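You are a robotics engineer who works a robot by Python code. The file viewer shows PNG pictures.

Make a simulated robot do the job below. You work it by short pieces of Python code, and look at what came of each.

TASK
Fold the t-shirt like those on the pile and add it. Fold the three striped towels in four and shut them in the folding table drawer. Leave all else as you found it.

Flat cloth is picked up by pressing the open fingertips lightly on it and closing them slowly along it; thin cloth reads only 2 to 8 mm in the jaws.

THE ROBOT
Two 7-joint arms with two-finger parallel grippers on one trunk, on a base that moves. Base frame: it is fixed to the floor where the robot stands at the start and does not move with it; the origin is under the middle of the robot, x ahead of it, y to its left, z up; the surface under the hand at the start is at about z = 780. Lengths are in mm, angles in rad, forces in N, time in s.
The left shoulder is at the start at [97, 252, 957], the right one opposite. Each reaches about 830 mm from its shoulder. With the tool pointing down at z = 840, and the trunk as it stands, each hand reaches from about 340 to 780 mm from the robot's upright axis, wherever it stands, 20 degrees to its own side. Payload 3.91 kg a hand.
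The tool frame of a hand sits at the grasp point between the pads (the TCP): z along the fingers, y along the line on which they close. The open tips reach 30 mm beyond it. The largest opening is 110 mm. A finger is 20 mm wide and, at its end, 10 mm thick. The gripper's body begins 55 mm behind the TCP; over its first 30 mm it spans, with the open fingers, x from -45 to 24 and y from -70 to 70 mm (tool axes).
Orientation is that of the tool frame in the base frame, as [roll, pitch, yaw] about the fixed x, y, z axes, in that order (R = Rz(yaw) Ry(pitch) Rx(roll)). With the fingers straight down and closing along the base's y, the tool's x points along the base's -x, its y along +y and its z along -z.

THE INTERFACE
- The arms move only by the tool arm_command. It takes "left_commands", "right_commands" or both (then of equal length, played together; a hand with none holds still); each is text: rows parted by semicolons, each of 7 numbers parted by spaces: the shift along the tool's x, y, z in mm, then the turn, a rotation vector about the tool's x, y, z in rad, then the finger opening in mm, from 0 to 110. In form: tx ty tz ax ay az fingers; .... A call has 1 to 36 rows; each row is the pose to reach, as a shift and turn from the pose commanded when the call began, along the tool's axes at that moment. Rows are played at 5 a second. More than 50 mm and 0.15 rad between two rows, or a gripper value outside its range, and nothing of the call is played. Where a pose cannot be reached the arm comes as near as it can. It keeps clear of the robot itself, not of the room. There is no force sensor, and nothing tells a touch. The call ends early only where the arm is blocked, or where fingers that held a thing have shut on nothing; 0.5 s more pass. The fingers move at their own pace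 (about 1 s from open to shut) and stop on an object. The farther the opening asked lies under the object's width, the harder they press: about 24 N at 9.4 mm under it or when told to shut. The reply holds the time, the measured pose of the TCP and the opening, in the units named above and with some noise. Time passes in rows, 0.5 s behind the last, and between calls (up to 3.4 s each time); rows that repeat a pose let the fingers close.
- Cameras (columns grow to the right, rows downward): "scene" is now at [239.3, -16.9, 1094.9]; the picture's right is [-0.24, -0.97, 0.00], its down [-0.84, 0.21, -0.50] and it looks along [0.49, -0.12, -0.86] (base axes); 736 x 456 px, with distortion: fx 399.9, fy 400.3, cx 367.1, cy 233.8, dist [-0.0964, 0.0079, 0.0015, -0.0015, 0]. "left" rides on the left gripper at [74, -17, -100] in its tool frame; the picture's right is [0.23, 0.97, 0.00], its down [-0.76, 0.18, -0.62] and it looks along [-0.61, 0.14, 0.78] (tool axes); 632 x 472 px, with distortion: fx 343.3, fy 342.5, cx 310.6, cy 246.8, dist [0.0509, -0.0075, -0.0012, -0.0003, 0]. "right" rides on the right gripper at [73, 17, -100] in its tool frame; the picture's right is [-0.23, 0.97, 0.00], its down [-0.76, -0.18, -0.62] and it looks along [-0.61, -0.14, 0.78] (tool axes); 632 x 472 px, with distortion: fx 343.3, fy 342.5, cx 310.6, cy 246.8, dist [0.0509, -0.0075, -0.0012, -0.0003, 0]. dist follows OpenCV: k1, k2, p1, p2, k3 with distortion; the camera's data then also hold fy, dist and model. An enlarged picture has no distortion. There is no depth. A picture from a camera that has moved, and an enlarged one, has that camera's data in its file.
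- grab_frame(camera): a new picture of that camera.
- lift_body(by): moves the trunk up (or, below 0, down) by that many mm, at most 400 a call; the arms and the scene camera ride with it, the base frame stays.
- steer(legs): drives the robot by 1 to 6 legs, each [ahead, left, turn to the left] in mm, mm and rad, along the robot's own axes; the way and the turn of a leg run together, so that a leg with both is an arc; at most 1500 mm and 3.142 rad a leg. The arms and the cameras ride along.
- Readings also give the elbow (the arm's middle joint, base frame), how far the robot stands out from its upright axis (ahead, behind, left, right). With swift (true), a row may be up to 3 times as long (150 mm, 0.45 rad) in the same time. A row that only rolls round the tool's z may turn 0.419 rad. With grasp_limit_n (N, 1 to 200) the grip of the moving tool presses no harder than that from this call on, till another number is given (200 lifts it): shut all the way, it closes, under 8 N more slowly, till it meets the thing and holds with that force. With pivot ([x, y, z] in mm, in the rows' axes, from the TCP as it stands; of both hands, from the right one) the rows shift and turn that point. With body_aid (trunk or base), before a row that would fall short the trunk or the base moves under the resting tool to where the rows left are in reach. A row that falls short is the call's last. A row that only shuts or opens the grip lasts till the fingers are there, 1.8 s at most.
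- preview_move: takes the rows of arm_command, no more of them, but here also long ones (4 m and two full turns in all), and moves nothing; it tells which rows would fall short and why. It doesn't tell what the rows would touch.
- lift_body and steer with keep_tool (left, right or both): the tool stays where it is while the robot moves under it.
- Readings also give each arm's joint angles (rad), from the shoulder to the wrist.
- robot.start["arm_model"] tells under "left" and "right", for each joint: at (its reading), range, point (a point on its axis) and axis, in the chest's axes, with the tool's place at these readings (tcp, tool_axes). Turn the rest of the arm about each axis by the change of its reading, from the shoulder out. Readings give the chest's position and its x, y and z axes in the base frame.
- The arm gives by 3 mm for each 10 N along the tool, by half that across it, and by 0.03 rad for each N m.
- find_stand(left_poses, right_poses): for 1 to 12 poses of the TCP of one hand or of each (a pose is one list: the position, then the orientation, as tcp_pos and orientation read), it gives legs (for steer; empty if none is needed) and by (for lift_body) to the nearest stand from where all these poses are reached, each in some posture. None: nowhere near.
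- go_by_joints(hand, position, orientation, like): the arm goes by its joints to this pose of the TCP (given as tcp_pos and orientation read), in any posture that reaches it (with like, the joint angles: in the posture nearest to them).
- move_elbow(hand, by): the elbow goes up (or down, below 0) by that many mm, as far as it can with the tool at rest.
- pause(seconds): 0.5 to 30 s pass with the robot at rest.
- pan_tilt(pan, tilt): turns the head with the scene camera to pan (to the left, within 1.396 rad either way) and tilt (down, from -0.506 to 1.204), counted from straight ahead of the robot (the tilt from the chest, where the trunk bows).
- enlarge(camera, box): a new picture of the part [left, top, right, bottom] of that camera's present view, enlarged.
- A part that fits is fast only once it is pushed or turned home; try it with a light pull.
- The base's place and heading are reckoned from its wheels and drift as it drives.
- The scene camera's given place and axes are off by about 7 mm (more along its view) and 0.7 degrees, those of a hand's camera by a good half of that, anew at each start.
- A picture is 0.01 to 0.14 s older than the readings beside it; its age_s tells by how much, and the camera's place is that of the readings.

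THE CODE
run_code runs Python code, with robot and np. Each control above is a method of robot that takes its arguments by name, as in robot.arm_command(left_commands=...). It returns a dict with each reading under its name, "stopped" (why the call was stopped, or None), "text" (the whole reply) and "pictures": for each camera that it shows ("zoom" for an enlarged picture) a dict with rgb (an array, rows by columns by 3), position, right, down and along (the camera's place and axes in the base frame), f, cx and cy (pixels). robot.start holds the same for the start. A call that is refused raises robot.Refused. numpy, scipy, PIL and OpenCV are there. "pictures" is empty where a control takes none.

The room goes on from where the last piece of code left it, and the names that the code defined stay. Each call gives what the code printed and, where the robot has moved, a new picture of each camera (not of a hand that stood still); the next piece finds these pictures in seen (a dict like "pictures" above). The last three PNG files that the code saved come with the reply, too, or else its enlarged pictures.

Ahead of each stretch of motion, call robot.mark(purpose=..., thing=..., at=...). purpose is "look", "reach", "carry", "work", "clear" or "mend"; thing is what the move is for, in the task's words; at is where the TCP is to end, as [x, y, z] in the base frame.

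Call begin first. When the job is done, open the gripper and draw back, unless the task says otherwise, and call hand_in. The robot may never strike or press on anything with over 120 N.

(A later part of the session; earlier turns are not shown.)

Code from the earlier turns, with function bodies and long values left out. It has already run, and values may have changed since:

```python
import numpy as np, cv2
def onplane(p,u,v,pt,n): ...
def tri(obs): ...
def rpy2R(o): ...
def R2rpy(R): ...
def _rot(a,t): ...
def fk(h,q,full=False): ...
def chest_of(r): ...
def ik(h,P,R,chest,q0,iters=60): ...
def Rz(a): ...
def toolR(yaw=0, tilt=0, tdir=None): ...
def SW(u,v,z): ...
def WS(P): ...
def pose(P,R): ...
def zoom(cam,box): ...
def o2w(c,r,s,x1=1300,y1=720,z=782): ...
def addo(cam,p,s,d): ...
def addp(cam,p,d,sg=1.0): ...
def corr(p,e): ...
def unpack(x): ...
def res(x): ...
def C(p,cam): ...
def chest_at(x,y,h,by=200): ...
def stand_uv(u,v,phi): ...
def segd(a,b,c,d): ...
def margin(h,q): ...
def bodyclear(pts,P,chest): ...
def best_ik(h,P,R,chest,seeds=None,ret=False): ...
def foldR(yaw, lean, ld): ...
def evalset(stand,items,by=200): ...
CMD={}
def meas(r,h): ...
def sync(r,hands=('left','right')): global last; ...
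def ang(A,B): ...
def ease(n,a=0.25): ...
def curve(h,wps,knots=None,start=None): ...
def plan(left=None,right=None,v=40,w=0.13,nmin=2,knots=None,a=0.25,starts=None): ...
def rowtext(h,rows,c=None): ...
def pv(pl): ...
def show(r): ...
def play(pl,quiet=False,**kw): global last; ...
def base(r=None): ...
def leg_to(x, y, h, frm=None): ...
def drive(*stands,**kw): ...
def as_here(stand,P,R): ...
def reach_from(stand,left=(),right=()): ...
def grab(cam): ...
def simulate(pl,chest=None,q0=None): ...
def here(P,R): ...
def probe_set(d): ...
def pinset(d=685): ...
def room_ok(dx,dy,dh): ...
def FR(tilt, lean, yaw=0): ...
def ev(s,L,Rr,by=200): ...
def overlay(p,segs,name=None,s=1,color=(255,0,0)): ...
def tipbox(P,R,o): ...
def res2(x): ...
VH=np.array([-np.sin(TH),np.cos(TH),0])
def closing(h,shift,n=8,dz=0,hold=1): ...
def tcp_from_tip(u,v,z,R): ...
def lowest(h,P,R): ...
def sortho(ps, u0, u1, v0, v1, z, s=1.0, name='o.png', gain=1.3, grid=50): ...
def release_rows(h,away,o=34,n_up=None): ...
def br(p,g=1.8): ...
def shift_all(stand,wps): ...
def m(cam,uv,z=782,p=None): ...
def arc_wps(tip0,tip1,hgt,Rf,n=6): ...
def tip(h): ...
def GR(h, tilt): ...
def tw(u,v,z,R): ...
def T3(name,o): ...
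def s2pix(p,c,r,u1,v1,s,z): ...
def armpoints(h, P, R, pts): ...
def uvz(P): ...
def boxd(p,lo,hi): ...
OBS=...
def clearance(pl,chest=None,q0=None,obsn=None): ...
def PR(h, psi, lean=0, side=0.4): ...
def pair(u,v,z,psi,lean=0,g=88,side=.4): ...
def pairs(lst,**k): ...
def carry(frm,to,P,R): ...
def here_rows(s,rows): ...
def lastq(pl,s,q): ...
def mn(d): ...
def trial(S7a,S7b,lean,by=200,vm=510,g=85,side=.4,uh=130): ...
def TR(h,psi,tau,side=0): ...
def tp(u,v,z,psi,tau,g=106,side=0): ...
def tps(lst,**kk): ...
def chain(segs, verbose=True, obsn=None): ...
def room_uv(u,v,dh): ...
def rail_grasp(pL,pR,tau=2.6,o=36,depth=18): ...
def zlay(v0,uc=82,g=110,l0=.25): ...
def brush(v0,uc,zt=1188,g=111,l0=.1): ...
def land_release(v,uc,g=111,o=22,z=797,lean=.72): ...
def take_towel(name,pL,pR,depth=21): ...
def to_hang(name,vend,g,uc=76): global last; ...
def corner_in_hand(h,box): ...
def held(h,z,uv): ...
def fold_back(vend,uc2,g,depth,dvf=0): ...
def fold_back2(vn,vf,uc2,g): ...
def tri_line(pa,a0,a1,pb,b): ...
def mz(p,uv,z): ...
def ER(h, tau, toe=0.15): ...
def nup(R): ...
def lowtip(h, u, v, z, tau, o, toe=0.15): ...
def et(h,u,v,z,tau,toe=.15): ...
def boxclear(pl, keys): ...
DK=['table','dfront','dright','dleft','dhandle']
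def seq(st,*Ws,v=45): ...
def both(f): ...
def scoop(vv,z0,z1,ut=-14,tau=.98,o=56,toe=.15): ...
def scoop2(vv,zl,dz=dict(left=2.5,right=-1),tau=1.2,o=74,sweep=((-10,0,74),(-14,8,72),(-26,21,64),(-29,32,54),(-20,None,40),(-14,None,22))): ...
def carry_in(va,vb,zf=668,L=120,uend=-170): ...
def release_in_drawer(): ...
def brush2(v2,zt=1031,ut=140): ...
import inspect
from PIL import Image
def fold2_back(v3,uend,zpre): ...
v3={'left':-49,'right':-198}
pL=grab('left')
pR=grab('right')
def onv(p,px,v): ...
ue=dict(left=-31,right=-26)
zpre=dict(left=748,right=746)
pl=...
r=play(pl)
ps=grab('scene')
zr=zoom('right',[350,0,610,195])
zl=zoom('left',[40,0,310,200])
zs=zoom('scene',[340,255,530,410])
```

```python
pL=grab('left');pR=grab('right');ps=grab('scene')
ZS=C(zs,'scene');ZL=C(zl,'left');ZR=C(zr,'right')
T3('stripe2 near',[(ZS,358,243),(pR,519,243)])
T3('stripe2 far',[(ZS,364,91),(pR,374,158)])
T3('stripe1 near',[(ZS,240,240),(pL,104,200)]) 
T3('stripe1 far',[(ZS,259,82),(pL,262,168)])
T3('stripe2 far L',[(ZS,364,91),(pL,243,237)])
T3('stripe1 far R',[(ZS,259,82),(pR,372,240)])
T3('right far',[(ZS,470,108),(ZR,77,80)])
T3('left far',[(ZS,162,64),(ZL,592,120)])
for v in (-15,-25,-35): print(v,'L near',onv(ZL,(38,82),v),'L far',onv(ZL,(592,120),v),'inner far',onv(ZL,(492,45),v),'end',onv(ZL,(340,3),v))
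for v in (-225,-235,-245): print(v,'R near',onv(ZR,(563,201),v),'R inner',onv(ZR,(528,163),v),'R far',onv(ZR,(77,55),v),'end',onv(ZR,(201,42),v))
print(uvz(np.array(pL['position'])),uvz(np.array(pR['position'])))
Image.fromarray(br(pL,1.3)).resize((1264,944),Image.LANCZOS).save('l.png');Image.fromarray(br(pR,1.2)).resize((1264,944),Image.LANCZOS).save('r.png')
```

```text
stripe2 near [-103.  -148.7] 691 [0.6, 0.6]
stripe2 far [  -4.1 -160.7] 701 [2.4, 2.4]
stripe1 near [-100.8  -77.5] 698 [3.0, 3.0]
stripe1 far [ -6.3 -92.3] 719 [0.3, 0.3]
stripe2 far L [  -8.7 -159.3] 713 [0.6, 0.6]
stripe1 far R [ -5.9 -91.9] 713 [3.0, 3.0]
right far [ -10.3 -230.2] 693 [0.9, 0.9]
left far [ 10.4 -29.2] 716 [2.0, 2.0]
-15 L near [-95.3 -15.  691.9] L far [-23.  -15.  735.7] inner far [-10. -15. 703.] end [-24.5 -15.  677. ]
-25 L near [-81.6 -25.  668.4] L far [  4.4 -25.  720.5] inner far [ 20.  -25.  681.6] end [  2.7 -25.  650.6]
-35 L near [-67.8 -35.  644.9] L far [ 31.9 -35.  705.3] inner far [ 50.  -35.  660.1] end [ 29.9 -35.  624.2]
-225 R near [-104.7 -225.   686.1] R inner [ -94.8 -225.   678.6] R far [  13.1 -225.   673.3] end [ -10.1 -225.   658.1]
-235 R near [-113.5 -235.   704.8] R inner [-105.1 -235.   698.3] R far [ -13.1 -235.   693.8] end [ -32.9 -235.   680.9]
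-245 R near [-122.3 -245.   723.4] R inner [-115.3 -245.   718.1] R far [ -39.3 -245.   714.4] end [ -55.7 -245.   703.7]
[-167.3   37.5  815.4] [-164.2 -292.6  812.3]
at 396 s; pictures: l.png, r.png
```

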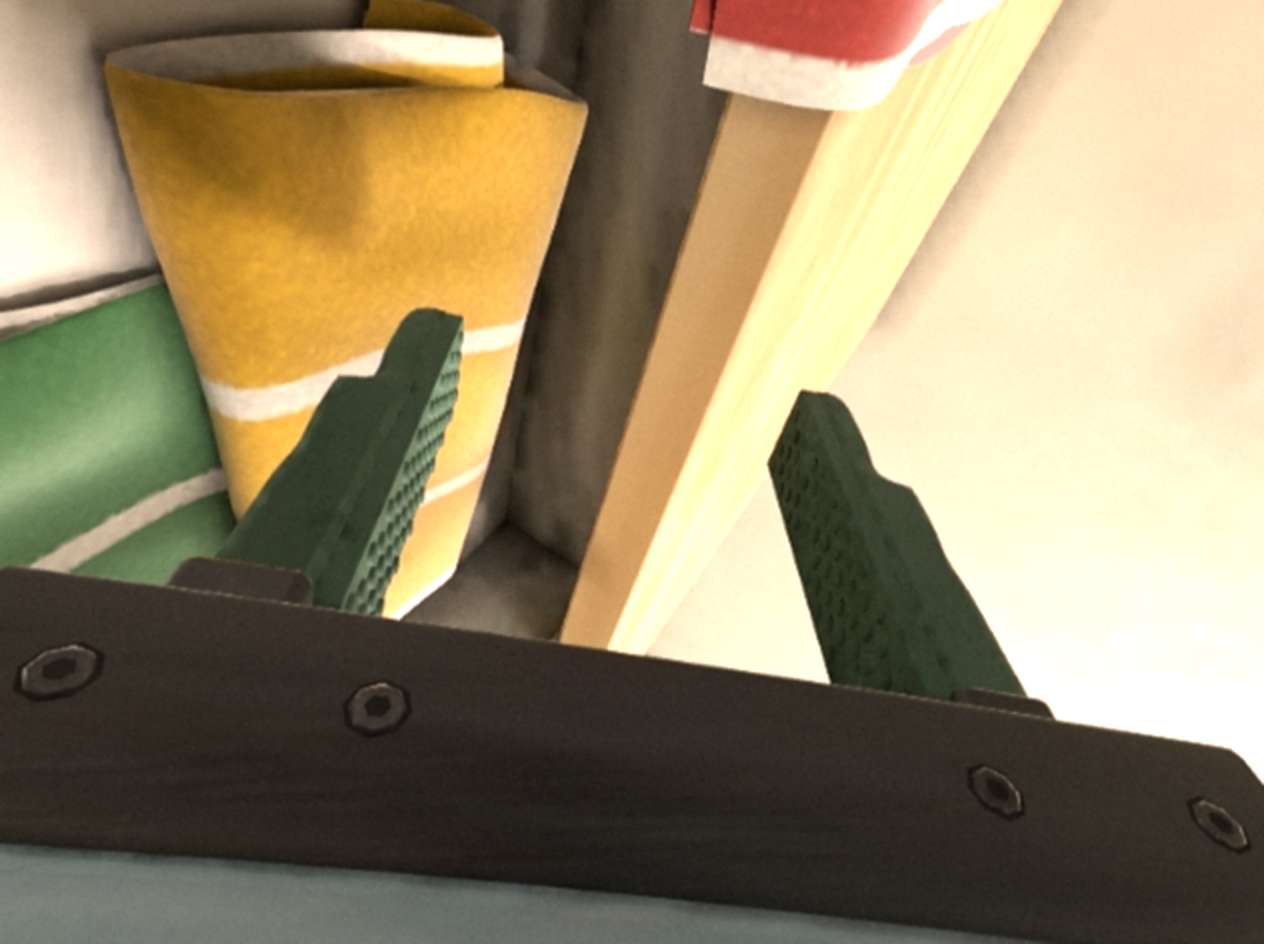

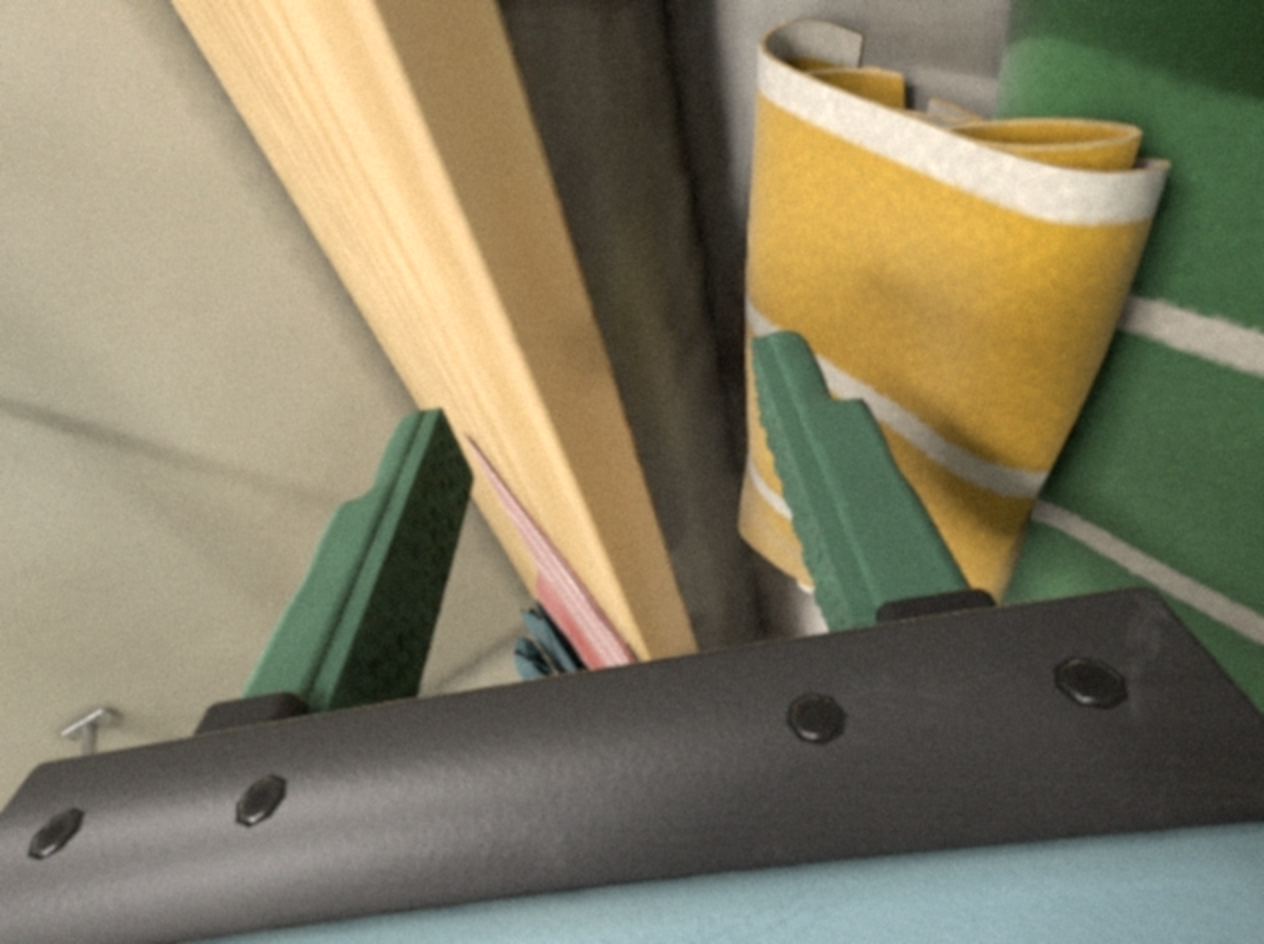

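```python
zr2=zoom('right',[440,60,632,300]);Image.fromarray(br(zr2,1.3)).save('zr.png')
zl2=zoom('left',[0,100,220,300]);Image.fromarray(br(zl2,1.4)).save('zl.png')
ZR2=C(zr2,'right');ZL2=C(zl2,'left')
print(zr2['rgb'].shape,zl2['rgb'].shape)
```

```text
(472, 632, 3) (472, 632, 3)
at 396 s; pictures: zr.png, zl.png
```

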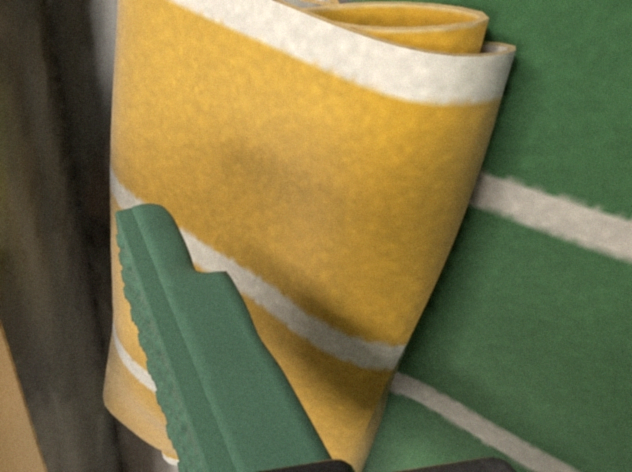

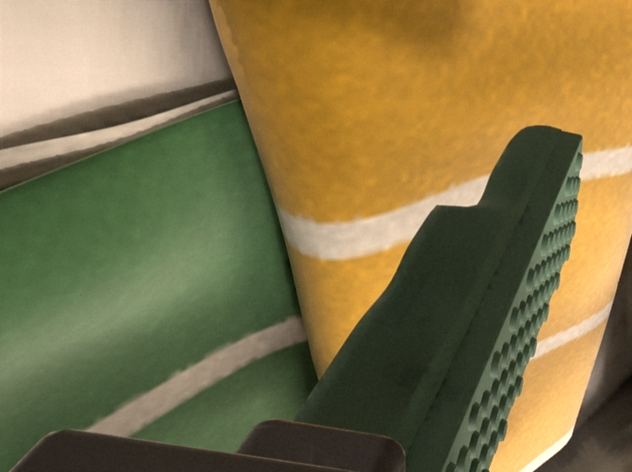

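```python
for px in((485,191),(550,210),(625,236)): print('g2',uvz(tri_line(ZS,(415,250),(424,305),ZR2,px)))
for px in((398,383),(470,415),(550,466)): print('g1 R',uvz(tri_line(ZS,(305,243),(310,300),ZR2,px)))
for px in((298,329),(220,365),(115,425)): print('g1 L',uvz(tri_line(ZS,(305,243),(310,300),ZL2,px)))
for px in((400,357),(350,345),(290,310),(230,270),(190,237),(120,193)): print('y2 R',uvz(tri_line(ZS,(357,240),(358,150),ZR2,px)))
for px in((290,228),(320,242),(380,237),(470,198),(600,165)): print('y1 L',uvz(tri_line(ZS,(243,180),(247,130),ZL2,px)))
# rays of the near silhouette
for nm,p,pxs in(('R',ZR2,((515,46),(500,105),(470,200),(435,280),(403,357))),('L',ZL2,((210,2),(240,95),(283,225),(305,330)))):
    for px in pxs:
        X=tri_line(ZS,(240,240),(450,249),p,px);print(nm,px,uvz(X))
```

```text
g2 [-101.3 -186.6  671.4]
g2 [-113.8 -187.1  670.4]
g2 [-127.1 -187.3  670.2]
g1 R [ -97.2 -119.3  672.8]
g1 R [-116.2 -119.8  669.7]
g1 R [-137.2 -119.9  670.4]
g1 L [ -92.  -117.7  685.1]
g1 L [-108.7 -118.2  682.2]
g1 L [-130.3 -118.4  681.5]
y2 R [-103.5 -148.2  689. ]
y2 R [ -93.4 -148.7  694.2]
y2 R [ -75.8 -150.5  696.1]
y2 R [ -54.9 -152.8  697. ]
y2 R [ -37.7 -154.9  695.9]
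y2 R [  -7.5 -158.1  697.8]
y1 L [-95.8 -77.6 697.5]
y1 L [-94.7 -77.7 703.9]
y1 L [-85.7 -78.6 709. ]
y1 L [-62.5 -81.2 709.4]
y1 L [-27.6 -85.  717.1]
R (515, 46) [-104.4 -224.8  685.4]
R (500, 105) [-118.5 -232.   714.1]
R (470, 200) [-127.5 -231.   732.9]
R (435, 280) [-122.8 -209.6  725.2]
R (403, 357) [-119.3 -185.   720. ]
L (210, 2) [-110.1  -21.7  715.6]
L (240, 95) [-115.2  -27.6  725.8]
L (283, 225) [-122.6  -34.9  740.3]
L (305, 330) [-124.1  -50.5  742.2]
at 396 s; pictures: none, as the robot has not moved
```

```python
vy={'left':-38,'right':-210};un={'left':-107,'right':-118}
pl=plan(**both(lambda h:[lowtip(h,un[h]+4,(v3[h]+vy[h])/2,742,.55,54),lowtip(h,un[h],vy[h],716,.2,46)]),v=20,w=.12,a=.3)
print(pv(pl),len(pl['left']),boxclear(pl,DK),mn(clearance(pl,obsn=['shuttle','side','case'])))
print(DK,{k:OBS[k] for k in DK})
```

```text
every row is in reach 10 {} {}
['table', 'dfront', 'dright', 'dleft', 'dhandle'] {'table': ([-9, -395, 752], [730, 900, 779]), 'dfront': ([-275, -305, 660], [-248, 236, 751]), 'dright': ([-250, -289, 660], [0, -279, 742]), 'dleft': ([-250, 213, 660], [0, 224, 742]), 'dhandle': ([-320, -130, 698], [-270, 55, 716])}
at 396 s; pictures: scene
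```

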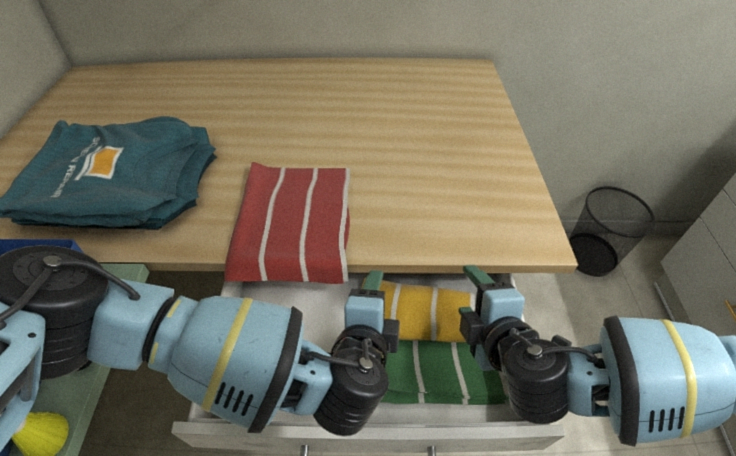

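```python
robot.mark(purpose='mend',thing='yellow striped towel',at=[float(x) for x in pl['left'][-1][0]])
r=play(pl)
pL2=grab('left');pR2=grab('right');ps2=grab('scene')
Image.fromarray(br(pL2,1.3)).resize((1264,944),Image.LANCZOS).save('l.png');Image.fromarray(br(pR2,1.3)).resize((1264,944),Image.LANCZOS).save('r.png')
print(uvz(np.array(r['left_elbow'])),uvz(np.array(r['right_elbow'])))
```

```text
t=398.1 | left [377.6 -54.6 749.2] err [-0.3 -0.8 -0.4] rot 0.003 open 45.1 | right [ 347.1 -232.4  750.4] err [0.2 0.  0.8] rot 0.002 open 46.6 
[-222.2  264.6 1048. ] [-271.6 -483.8 1075.3]
at 398 s; pictures: scene, right, left, l.png, r.png
```

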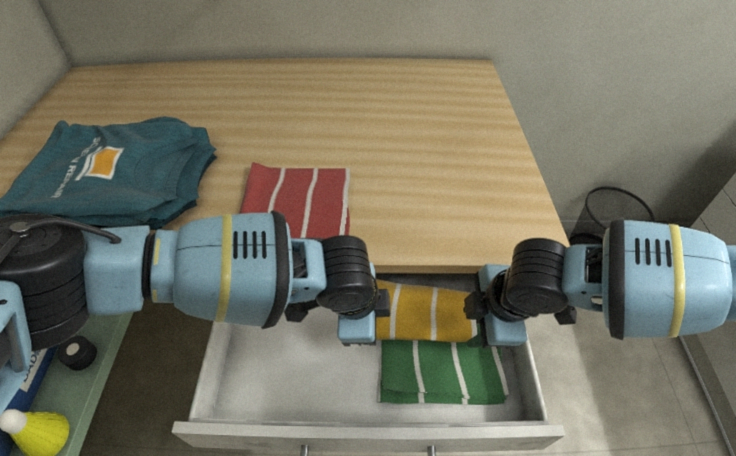

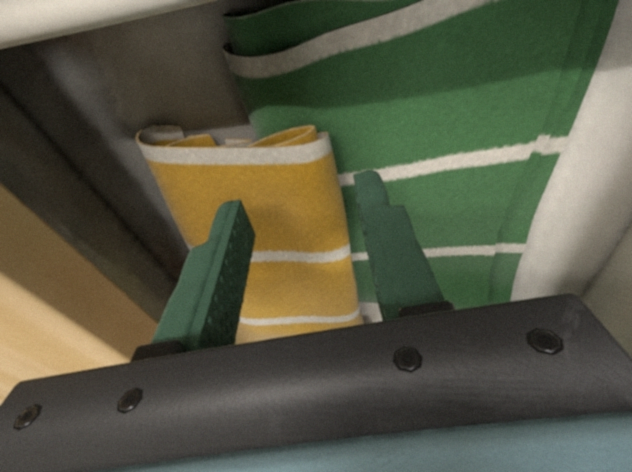

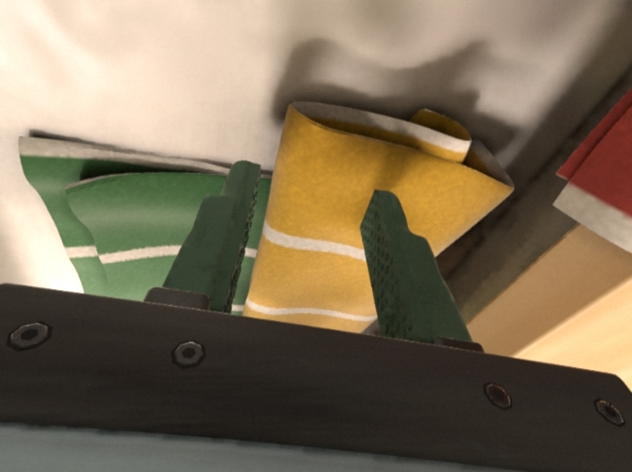

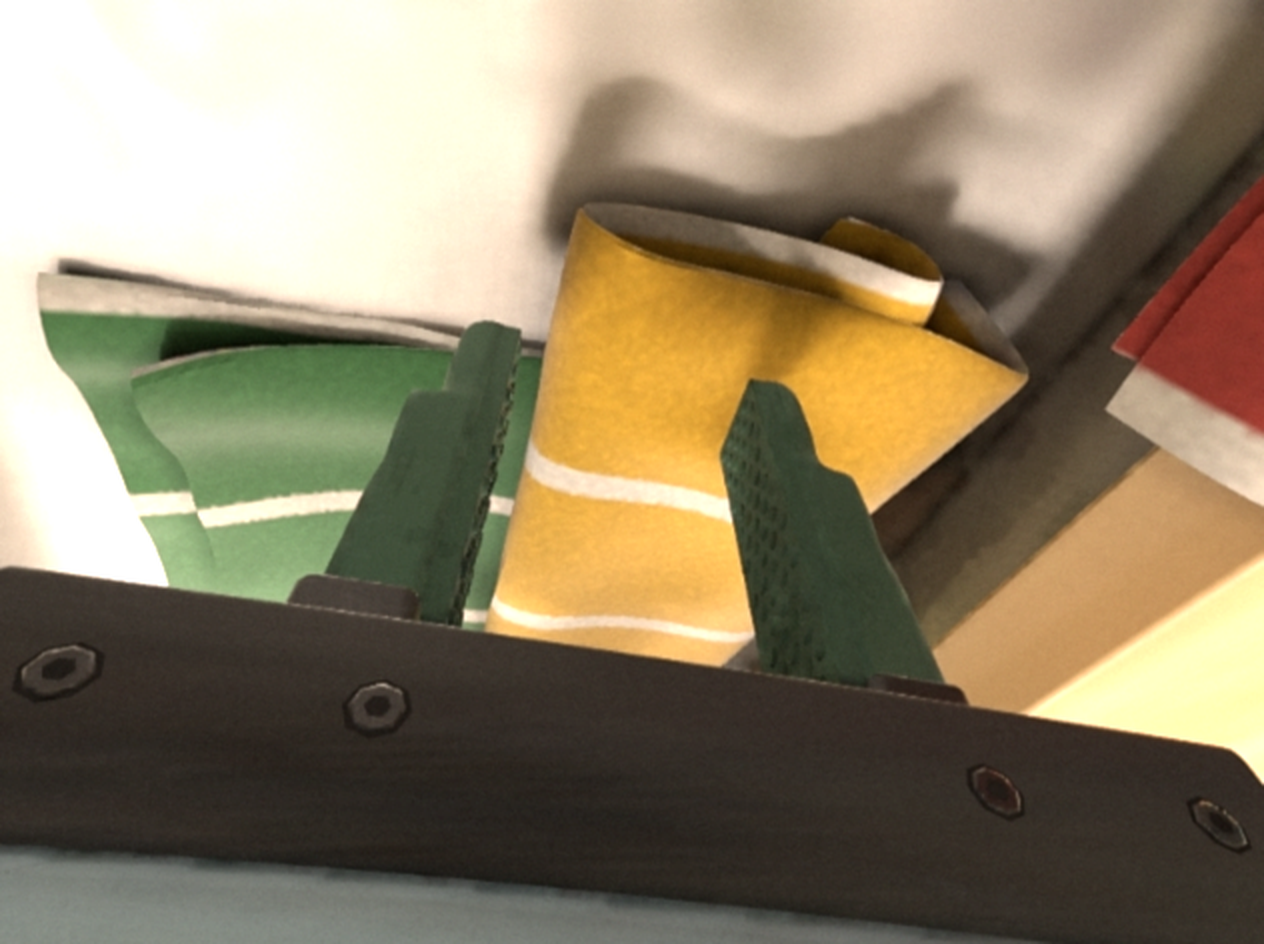

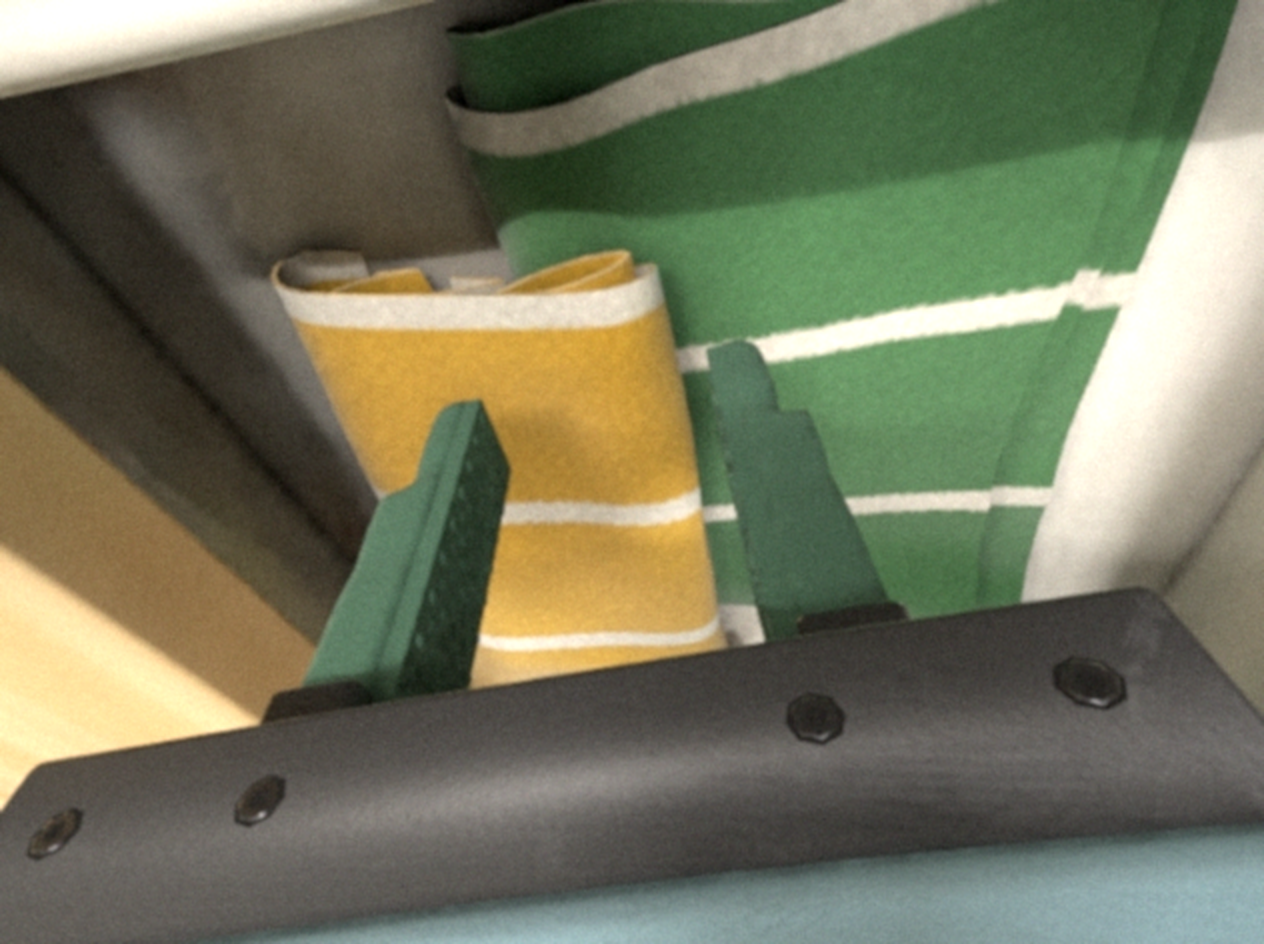

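```python
T3('L near corner',[(ZL,38,82),(pL2,291,104)])
T3('L far corner',[(ZL,592,120),(pL2,513,187)])
T3('L inner far',[(ZL,492,45),(pL2,470,141)])
T3('L stripe near',[(ZL2,283,225),(pL2,264,230)])
T3('R near corner',[(ZR,563,201),(pR2,328,133)])
T3('R inner corner',[(ZR,528,163),(pR2,314,127)])
T3('R stripe edge near',[(ZR,546,268),(pR2,331,152)])
T3('R far',[(ZR,77,60),(pR2,136,136)])
T3('R end1',[(ZR,201,42),(pR2,181,127)])
T3('R end2',[(ZR,249,88),(pR2,210,134)])
T3('R stripe2 near',[(ZR2,403,357),(pR2,350,251)])
for px in((345,179),(400,173),(450,163)): print('g2',uvz(tri_line(ZR2,(485,191),(625,236),pR2,px)))
for px in((360,257),(440,252)): print('g1',uvz(tri_line(ZR2,(398,383),(550,466),pR2,px)))
for px in((253,253),(170,251)): print('g1L',uvz(tri_line(ZL2,(298,329),(115,425),pL2,px)))
T3('green corner scene/R',[(pR2,544,145),(ZS,452,410)])
```

```text
L near corner [-91.7 -17.6] 686 [0.0, 0.0]
L far corner [ 14.2 -28.4] 715 [0.2, 0.2]
L inner far [-16.9 -12.4] 708 [0.3, 0.3]
L stripe near [-95.9 -79.1] 697 [2.0, 2.0]
R near corner [-105.4 -225.3] 688 [0.8, 0.8]
R inner corner [-100.  -229.4] 689 [0.8, 0.8]
R stripe edge near [-104. -213.] 684 [1.1, 1.1]
R far [ -12.9 -235.6] 693 [1.7, 1.7]
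R end1 [ -27.8 -232. ] 677 [1.0, 1.0]
R end2 [ -44.1 -228. ] 681 [0.6, 0.6]
R stripe2 near [-104.4 -148. ] 691 [2.0, 2.0]
g2 [-118.4 -233.1  734. ]
g2 [-136.7 -248.9  754.3]
g2 [-152.5 -228.3  724.6]
g1 [ 36.4 707.3  -5.6]
g1 [  -41.9 -1183.6  1562.8]
g1L [-244.8  785.6 1465.5]
g1L [-132.8  -24.5  763.7]
green corner scene/R [-196.1 -194.6] 675 [2.5, 2.5]
at 398 s; pictures: none, as the robot has not moved
```

```python
vy={'left':-37,'right':-207}
seq={'left':[(-104,700,.2,46),(-103,684,.2,46),(-102,677,.2,46),(-92,677,.24,36),(-83,678,.28,27),(-74,681,.32,17),(-66,685,.35,8)],
     'right':[(-116,701,.2,46),(-115,686,.2,46),(-114,680,.2,46),(-104,680,.24,36),(-95,682,.28,27),(-86,686,.32,17),(-78,690,.35,8)]}
pl={h:[list(lowtip(h,u,vy[h],z,tau,o)) for u,z,tau,o in seq[h]] for h in seq}
for h in pl: pl[h]+=[[*pl[h][-1][:2],0]]*2
print(pv(pl),boxclear(pl,DK))
robot.mark(purpose='mend',thing='yellow striped towel',at=[float(x) for x in pl['left'][-1][0]])
r=play(pl)
zr=zoom('right',[170,70,450,280]);Image.fromarray(br(zr,1.3)).save('zr.png')
zl=zoom('left',[180,60,460,270]);Image.fromarray(br(zl,1.3)).save('zl.png')
```

```text
every row is in reach {'l:table': 15}
t=400.6 | left [395.9 -56.  716.5] err [ 0.1 -1.2  2.3] rot 0.006 open 6.6 | right [ 364.  -231.4  720.6] err [-0.1 -0.1  1.4] rot 0.003 open 3.2
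at 401 s; pictures: scene, right, left, zr.png, zl.png
```

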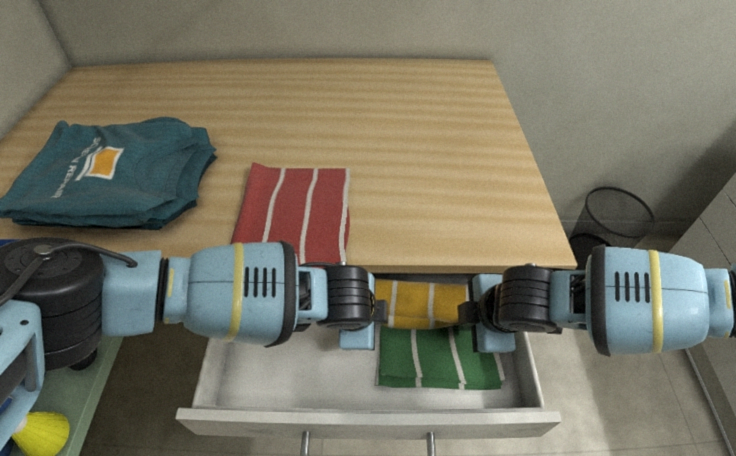

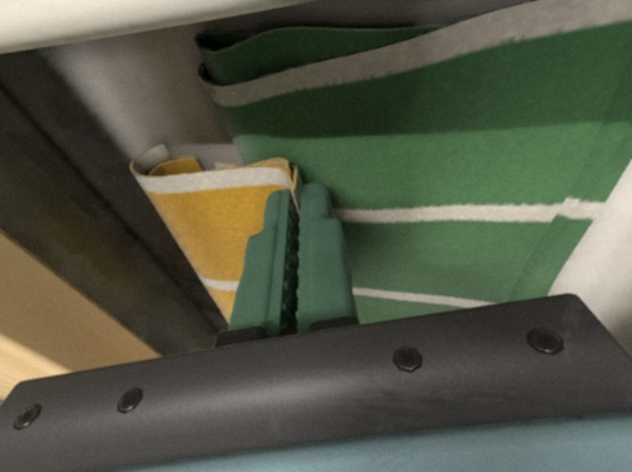

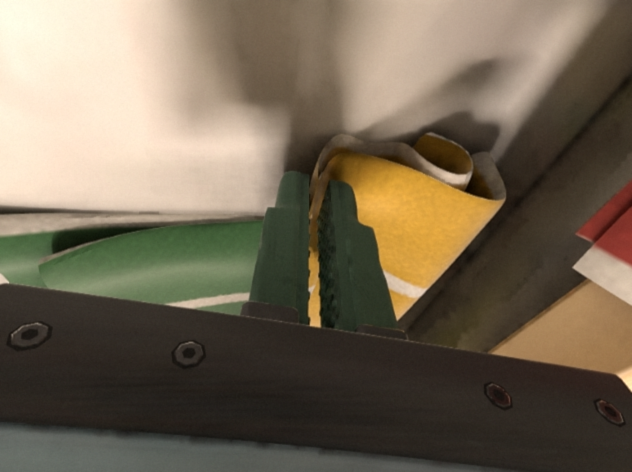

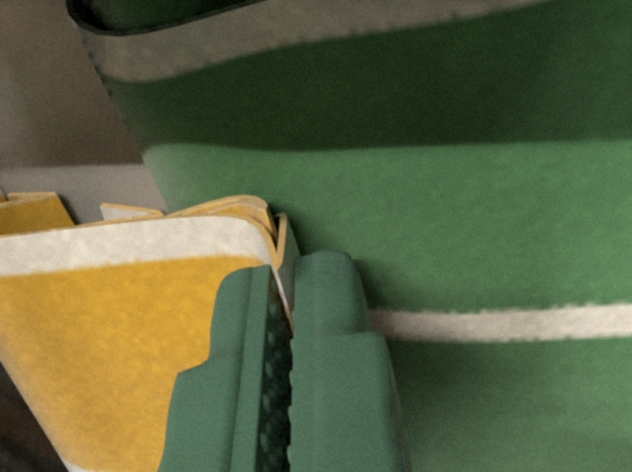

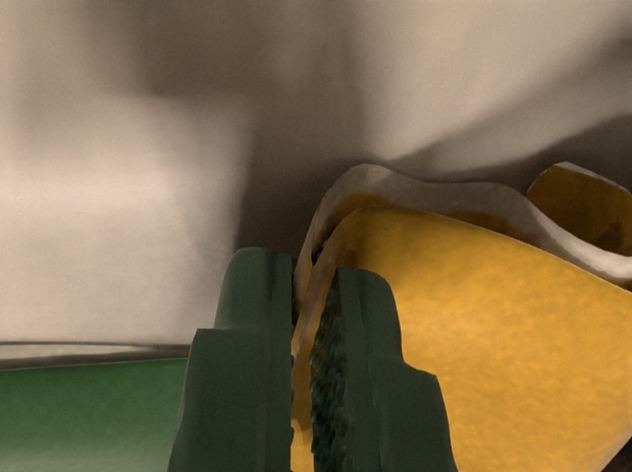

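```python
t0={h:uvz(tip(h)) for h in CMD};print(t0)
vy={h:float(t0[h][1]) for h in t0}
pl=plan(**both(lambda h:[et(h,t0[h][0]-12,vy[h],715,.35),et(h,-100,vy[h],780,.3),et(h,-95,vy[h],835,.3)]),v=16,a=.3)
print(pv(pl),boxclear(pl,DK))
robot.mark(purpose='mend',thing='yellow striped towel',at=[float(x) for x in pl['left'][-1][0]])
r=play(pl)
zs=zoom('scene',[320,220,540,400]);Image.fromarray(br(zs,1.6)).save('zs.png')
zr=zoom('right',[150,20,490,275]);Image.fromarray(br(zr,1.3)).save('zr.png')
zl=zoom('left',[150,20,490,275]);Image.fromarray(br(zl,1.3)).save('zl.png')
```

```text
{'left': array([-62.2, -37. , 686.4]), 'right': array([ -74.2, -207. ,  691.4])}
every row is in reach {'l:table': 19}
t=403.7 | left [364.9 -51.8 863.2] err [ 0.2 -0.5 -0.1] rot 0.004 open 4.4 | right [ 345.  -229.3  863.9] err [ 0.2 -0.1  0.6] rot 0.007 open 3.1
at 404 s; pictures: scene, right, left, zs.png, zr.png, zl.png
```

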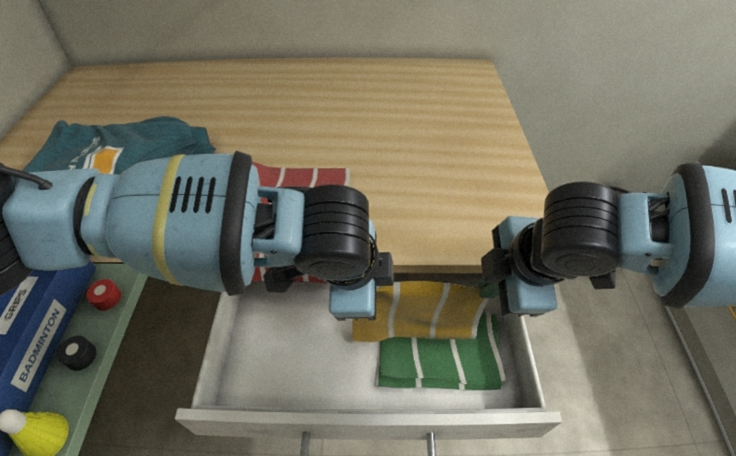

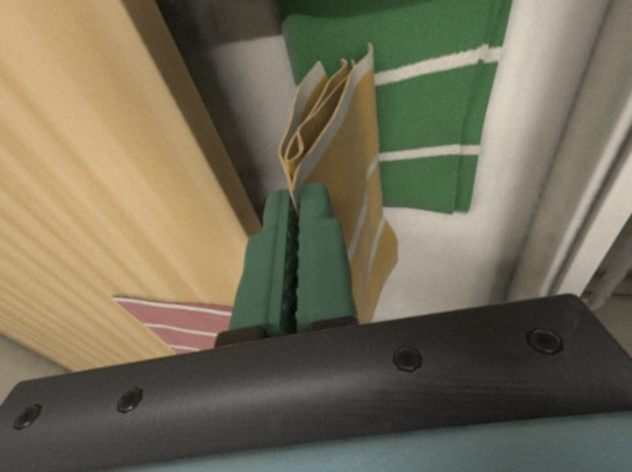

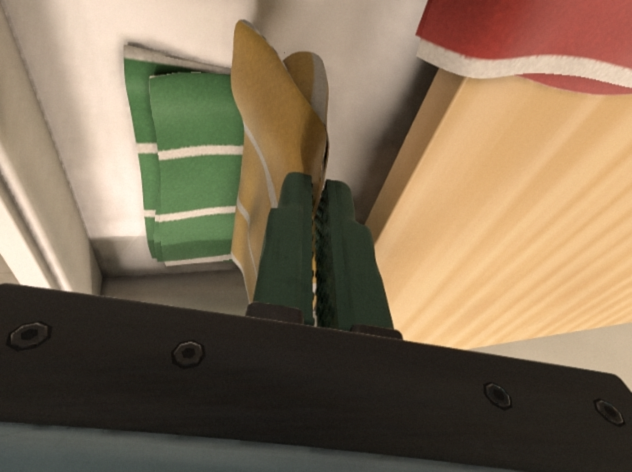

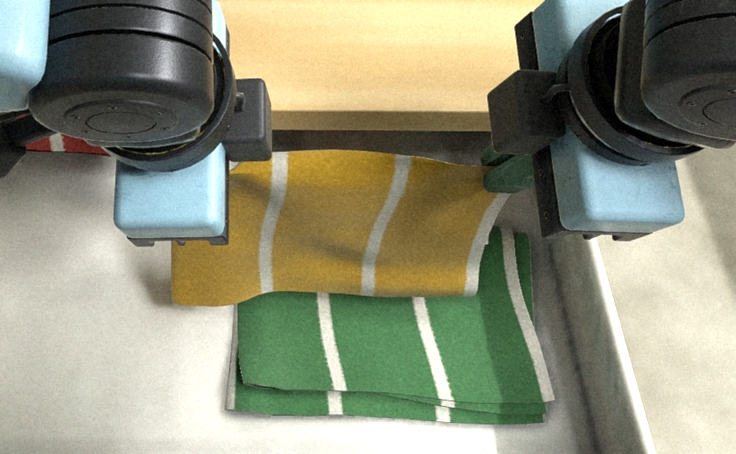

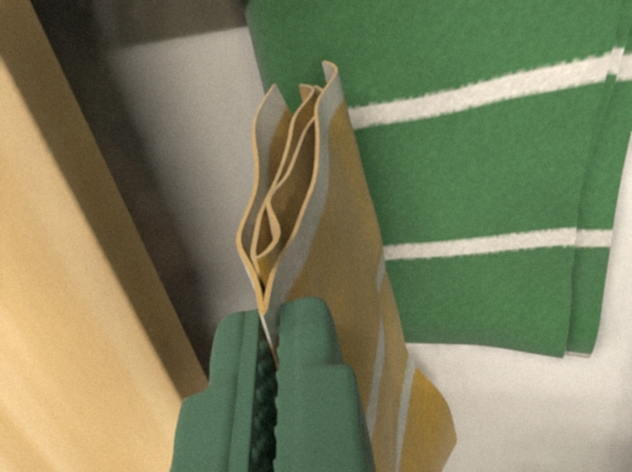

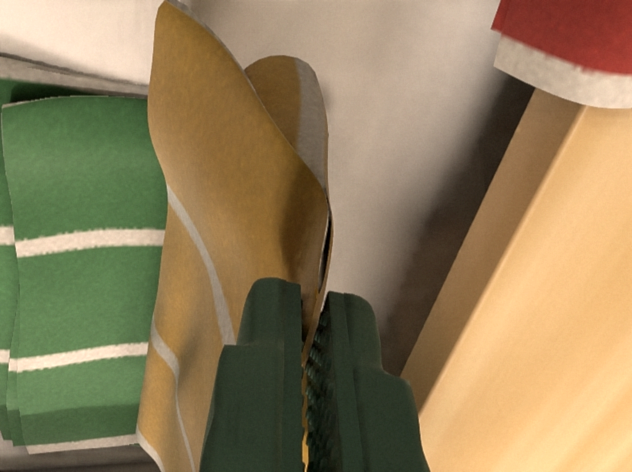

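```python
ZS=C(zs,'scene');ZL=C(zl,'left');ZR=C(zr,'right');ps=grab('scene');pL=grab('left');pR=grab('right')
T3('R bottom',[(ZR,330,62),(ZS,478,296)])
T3('L bottom',[(ZL,165,3),(ZS,172,302)])
T3('stripe2 bottom',[(ZR,383,255),(ZS,368,295)])
T3('stripe1 bottom',[(ZL,167,190),(ZS,267,292)])
T3('green NL',[(pL,125,45),(ZS,226,410)])
T3('green NL b',[(pR,467,212),(ZS,226,410)])
T3('green NL c',[(pR,467,212),(pL,125,45)])
for px in((177,408),(560,411),(179,421),(545,407),(196,404)): print(px,mz(ps,px,753))
print('floor-wall', mz(ps,(215,395),670),mz(ps,(520,400),670))
sortho([ps],-300,100,-350,300,753,1.6,name='o.png')
```

```text
R bottom [ -88.8 -219.6] 694 [13.4, 13.4]
L bottom [-110.2  -14.2] 706 [4.0, 4.0]
stripe2 bottom [ -96.4 -142.6] 704 [10.3, 10.3]
stripe1 bottom [-104.2  -77.1] 708 [2.9, 2.9]
green NL [-171.9  -49.7] 673 [2.5, 2.5]
green NL b [-175.6  -48.5] 673 [1.8, 1.8]
green NL c [-173.6  -51.3] 674 [3.4, 3.4]
(177, 408) [-238.8  231. ]
(560, 411) [-242.1 -306.4]
(179, 421) [-256.3  223.2]
(545, 407) [-235.8 -286. ]
(196, 404) [-232.2  204.9]
floor-wall [-191.7  212.3] [-199.  -283.3]
at 406 s; pictures: o.png
```

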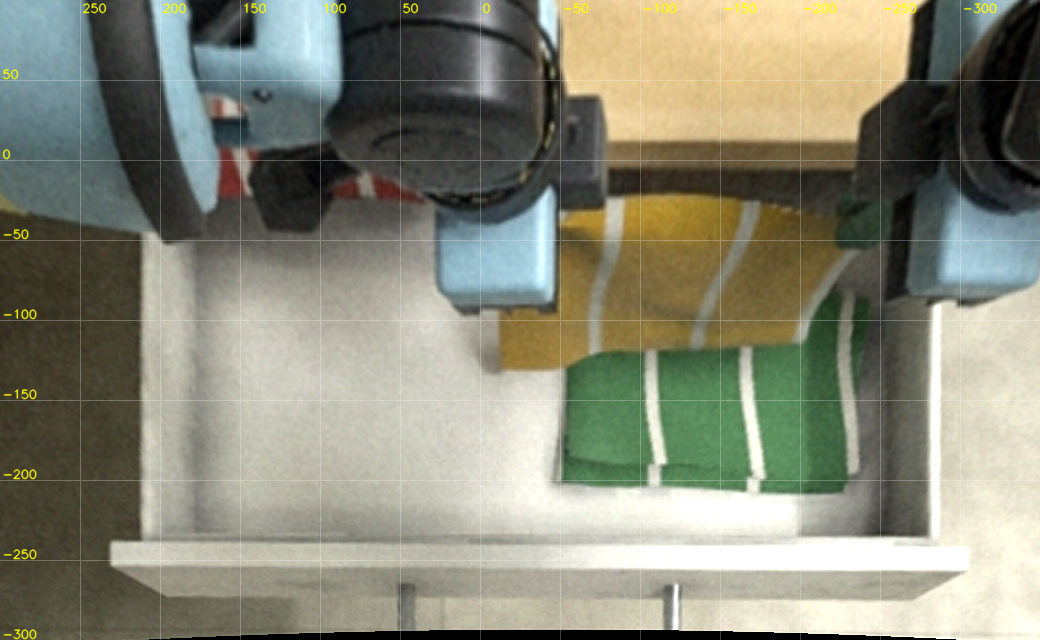

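```python
OBS['dfront']=([-257,-305,660],[-231,236,753]);OBS['dhandle']=([-302,-130,698],[-252,55,716])
vb={'left':166,'right':-4}
f=lambda h,s:vy[h]+(vb[h]-vy[h])*s
plA=plan(**both(lambda h:[et(h,-75,f(h,.45),852,.32),et(h,-48,f(h,.93),845,.35),et(h,-44,f(h,1),826,.35)]),v=22,a=.35)
print(pv(plA),len(plA['left']),boxclear(plA,DK),mn(clearance(plA,obsn=['shuttle','side','case'])))
st={h:plA[h][-1] for h in plA}
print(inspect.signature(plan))
plB=plan(**both(lambda h:[et(h,-56,vb[h],802,.33),et(h,-95,vb[h],787,.3),et(h,-138,vb[h],742,.2),et(h,-176,vb[h],699,.1)]),v=16,a=.25,starts=st)
pl={h:plA[h]+plB[h] for h in plA}
print(pv(pl),len(pl['left']),boxclear(pl,DK),mn(clearance(pl,obsn=['shuttle','side','case'])))
```

```text
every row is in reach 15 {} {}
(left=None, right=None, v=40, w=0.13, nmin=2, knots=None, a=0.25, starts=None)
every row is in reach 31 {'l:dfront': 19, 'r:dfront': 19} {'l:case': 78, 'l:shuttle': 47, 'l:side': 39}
at 406 s; pictures: scene
```

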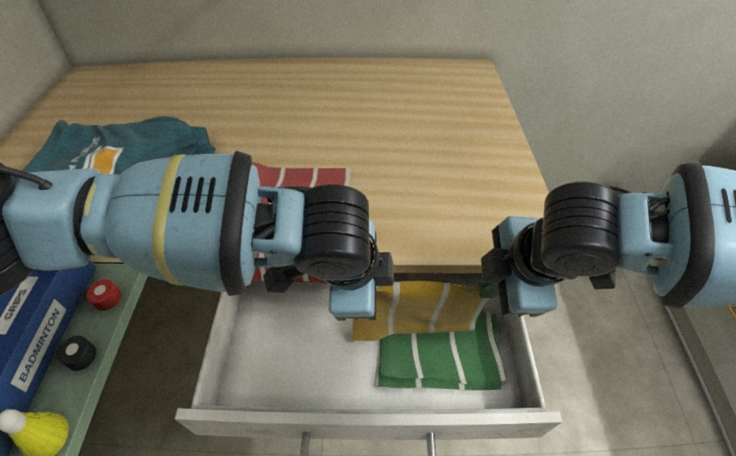

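```python
robot.mark(purpose='carry',thing='yellow striped towel',at=[float(x) for x in pl['left'][-1][0]])
r=play(plA)
print(uvz(np.array(r['left_elbow'])),uvz(np.array(r['right_elbow'])))
sim=simulate(plB,None,None)
for i in(0,5,10,len(plB['left'])-1):
    row=plB['left'][i];s=sim['left'][i]
    pts=armpoints('left',row[0],row[1],s[3])
    for k in('shuttle','side','case'):
        d=[(int(boxd(uvz(c),*OBS[k])-rr),uvz(c).round().tolist(),rr) for c,rr in pts];print(i,k,min(d))
print(OBS['side'],OBS['shuttle'],OBS['case'])
```

```text
t=409.8 | left [436.4 145.1 853.7] err [-0.   0.2 -0.2] rot 0.003 open 4.4 | right [416.  -33.2 854.1] err [-0.6 -0.3  0.2] rot 0.005 open 3.1 
[-291.6  437.9 1120.9] [-205.8 -323.4 1106. ]
0 shuttle (135, [-206.0, 318.0, 1073.0], 72)
0 side (105, [-101.0, 259.0, 926.0], 27)
0 case (134, [-101.0, 259.0, 926.0], 27)
5 shuttle (108, [-231.0, 323.0, 1051.0], 72)
5 side (79, [-143.0, 259.0, 896.0], 27)
5 case (126, [-143.0, 259.0, 896.0], 27)
10 shuttle (73, [-247.0, 323.0, 1018.0], 72)
10 side (49, [-181.0, 259.0, 850.0], 27)
10 case (99, [-247.0, 323.0, 1018.0], 72)
15 shuttle (47, [-255.0, 321.0, 991.0], 72)
15 side (39, [-205.0, 259.0, 814.0], 27)
15 case (78, [-255.0, 321.0, 991.0], 72)
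([-900, 325, 740], [-12, 900, 812]) ([-350, 350, 780], [-260, 440, 875]) ([-400, 410, 780], [-20, 800, 870])
at 410 s; pictures: scene, right, left
```

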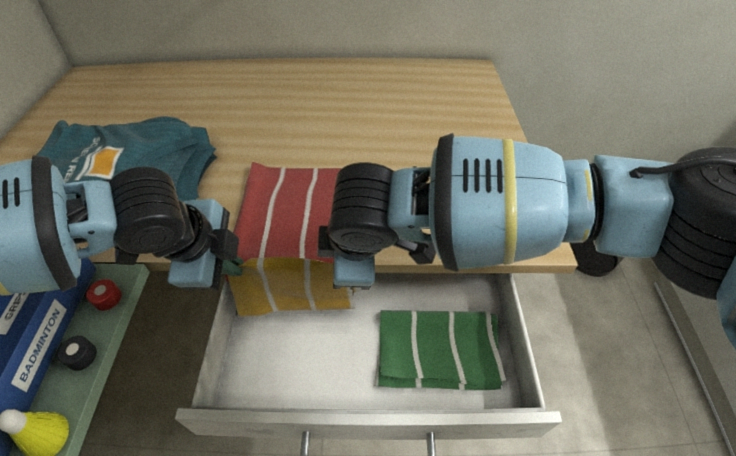

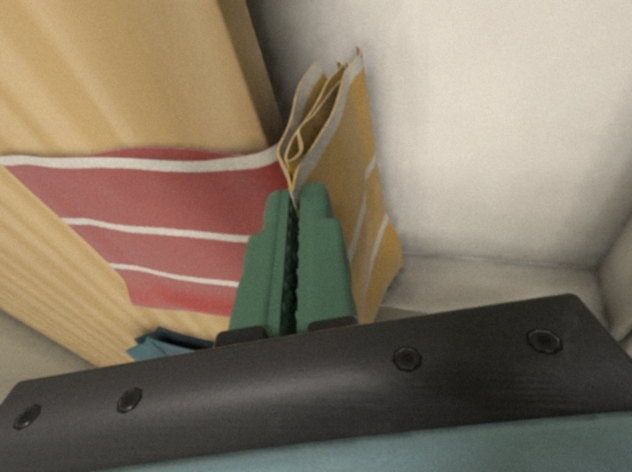

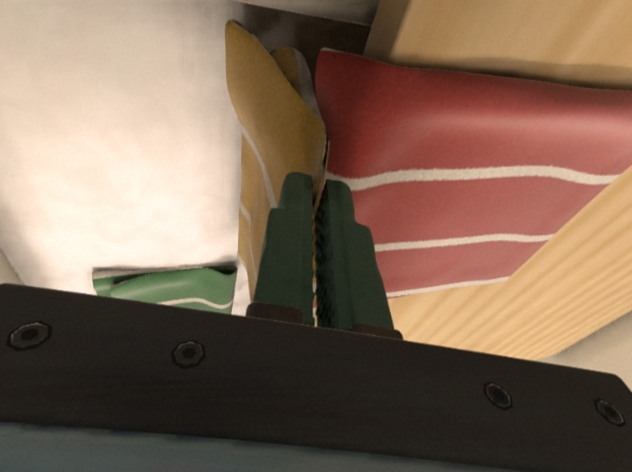

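```python
k=[i for i,row in enumerate(plB['left']) if uvz(row[0]+row[1][:,2]*30)[2]<765][0];print(k,len(plB['left']))
r=play({h:plB[h][:k+1] for h in plB})
print(uvz(np.array(r['left_elbow'])),uvz(tip('left')))
zr=zoom('right',[130,20,450,260]);Image.fromarray(br(zr,1.3)).save('zr.png')
zl=zoom('left',[180,0,500,240]);Image.fromarray(br(zl,1.3)).save('zl.png')
```

```text
8 16
t=412.4 | left [361.2 152.8 788.7] err [-0.  -0.5 -0.2] rot 0.004 open 4.4 | right [340.7 -24.4 789. ] err [-0.7  0.1  0.1] rot 0.003 open 3.1 
[-310.   447.7 1090.9] [-122.8  166.   760.1]
at 412 s; pictures: scene, right, left, zr.png, zl.png
```

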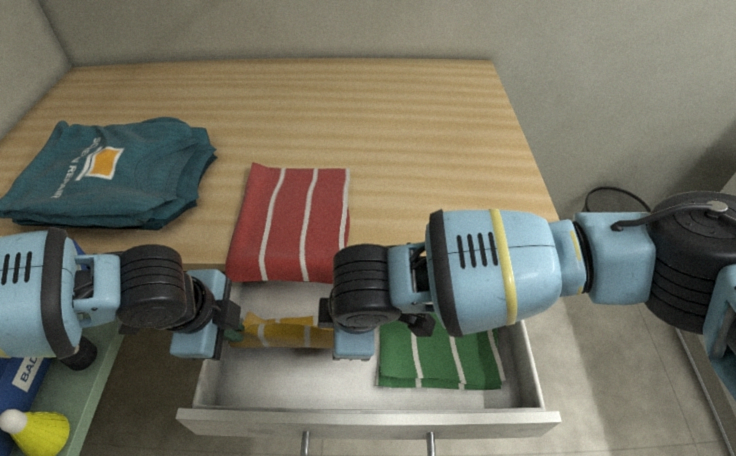

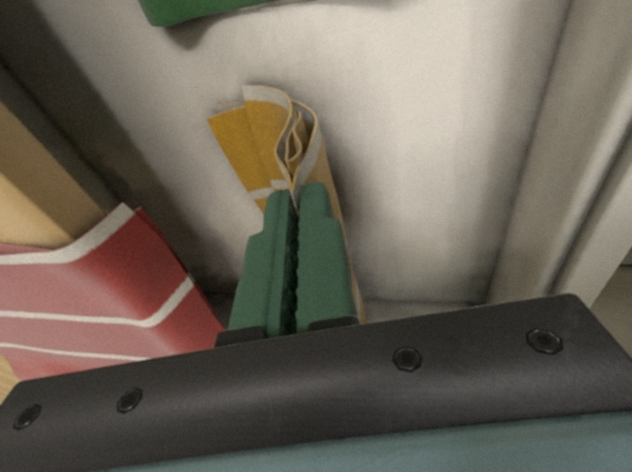

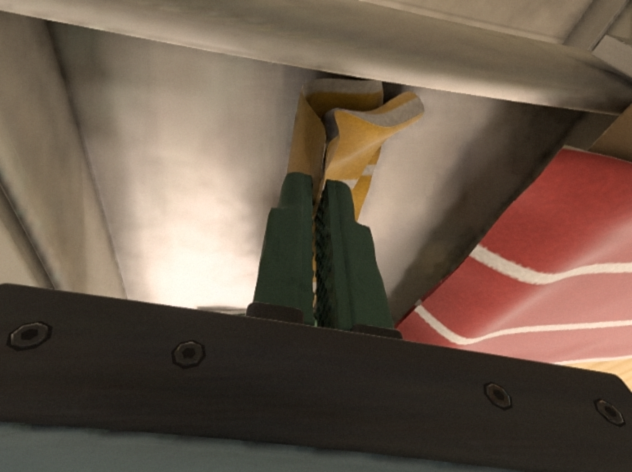

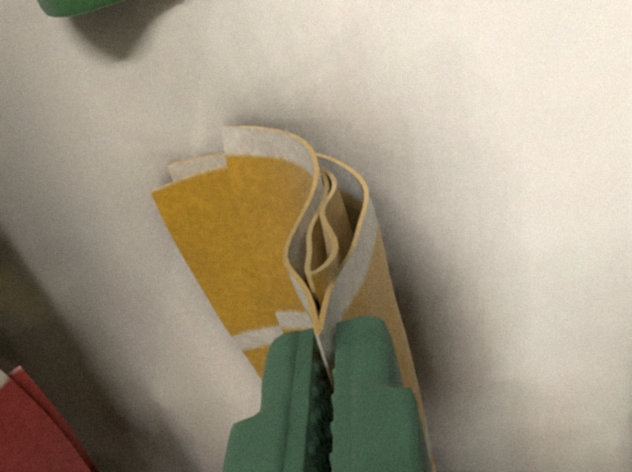

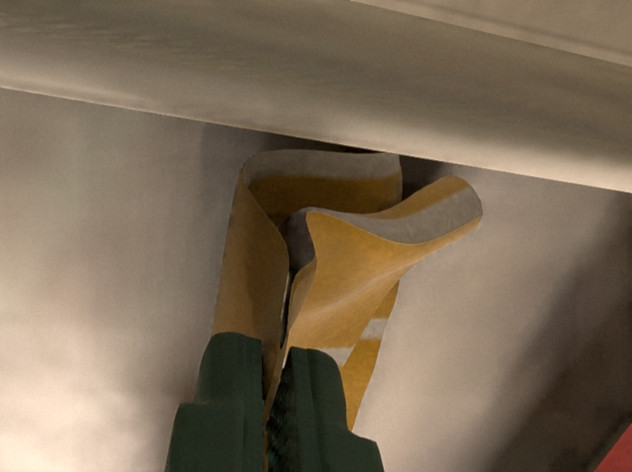

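```python
ZR=C(zr,'right');ZL=C(zl,'left')
for px in((153,190),(170,162),(226,127),(228,165),(232,340),(278,312)): print('R',px,mz(ZR,px,676))
for px in((400,155),(398,290),(368,400),(482,210)): print('L',px,mz(ZL,px,676), mz(ZL,px,690))
zs=zoom('scene',[200,290,380,400]);Image.fromarray(br(zs,1.8)).save('zs.png')
```

```text
R (153, 190) [-42.8  -7.7]
R (170, 162) [-53.  -15.9]
R (226, 127) [-75.4 -23.7]
R (228, 165) [-71.6 -12.5]
R (232, 340) [-46.1  55.8]
R (278, 312) [-69.4  43.9]
L (400, 155) [-65.1 184. ] [-72.6 189.1]
L (398, 290) [-47.3 140.6] [-56.1 148.9]
L (368, 400) [-39.6  90.8] [-49.  102.8]
L (482, 210) [-30.4 171.8] [-40.5 177.8]
at 412 s; pictures: zs.png
```

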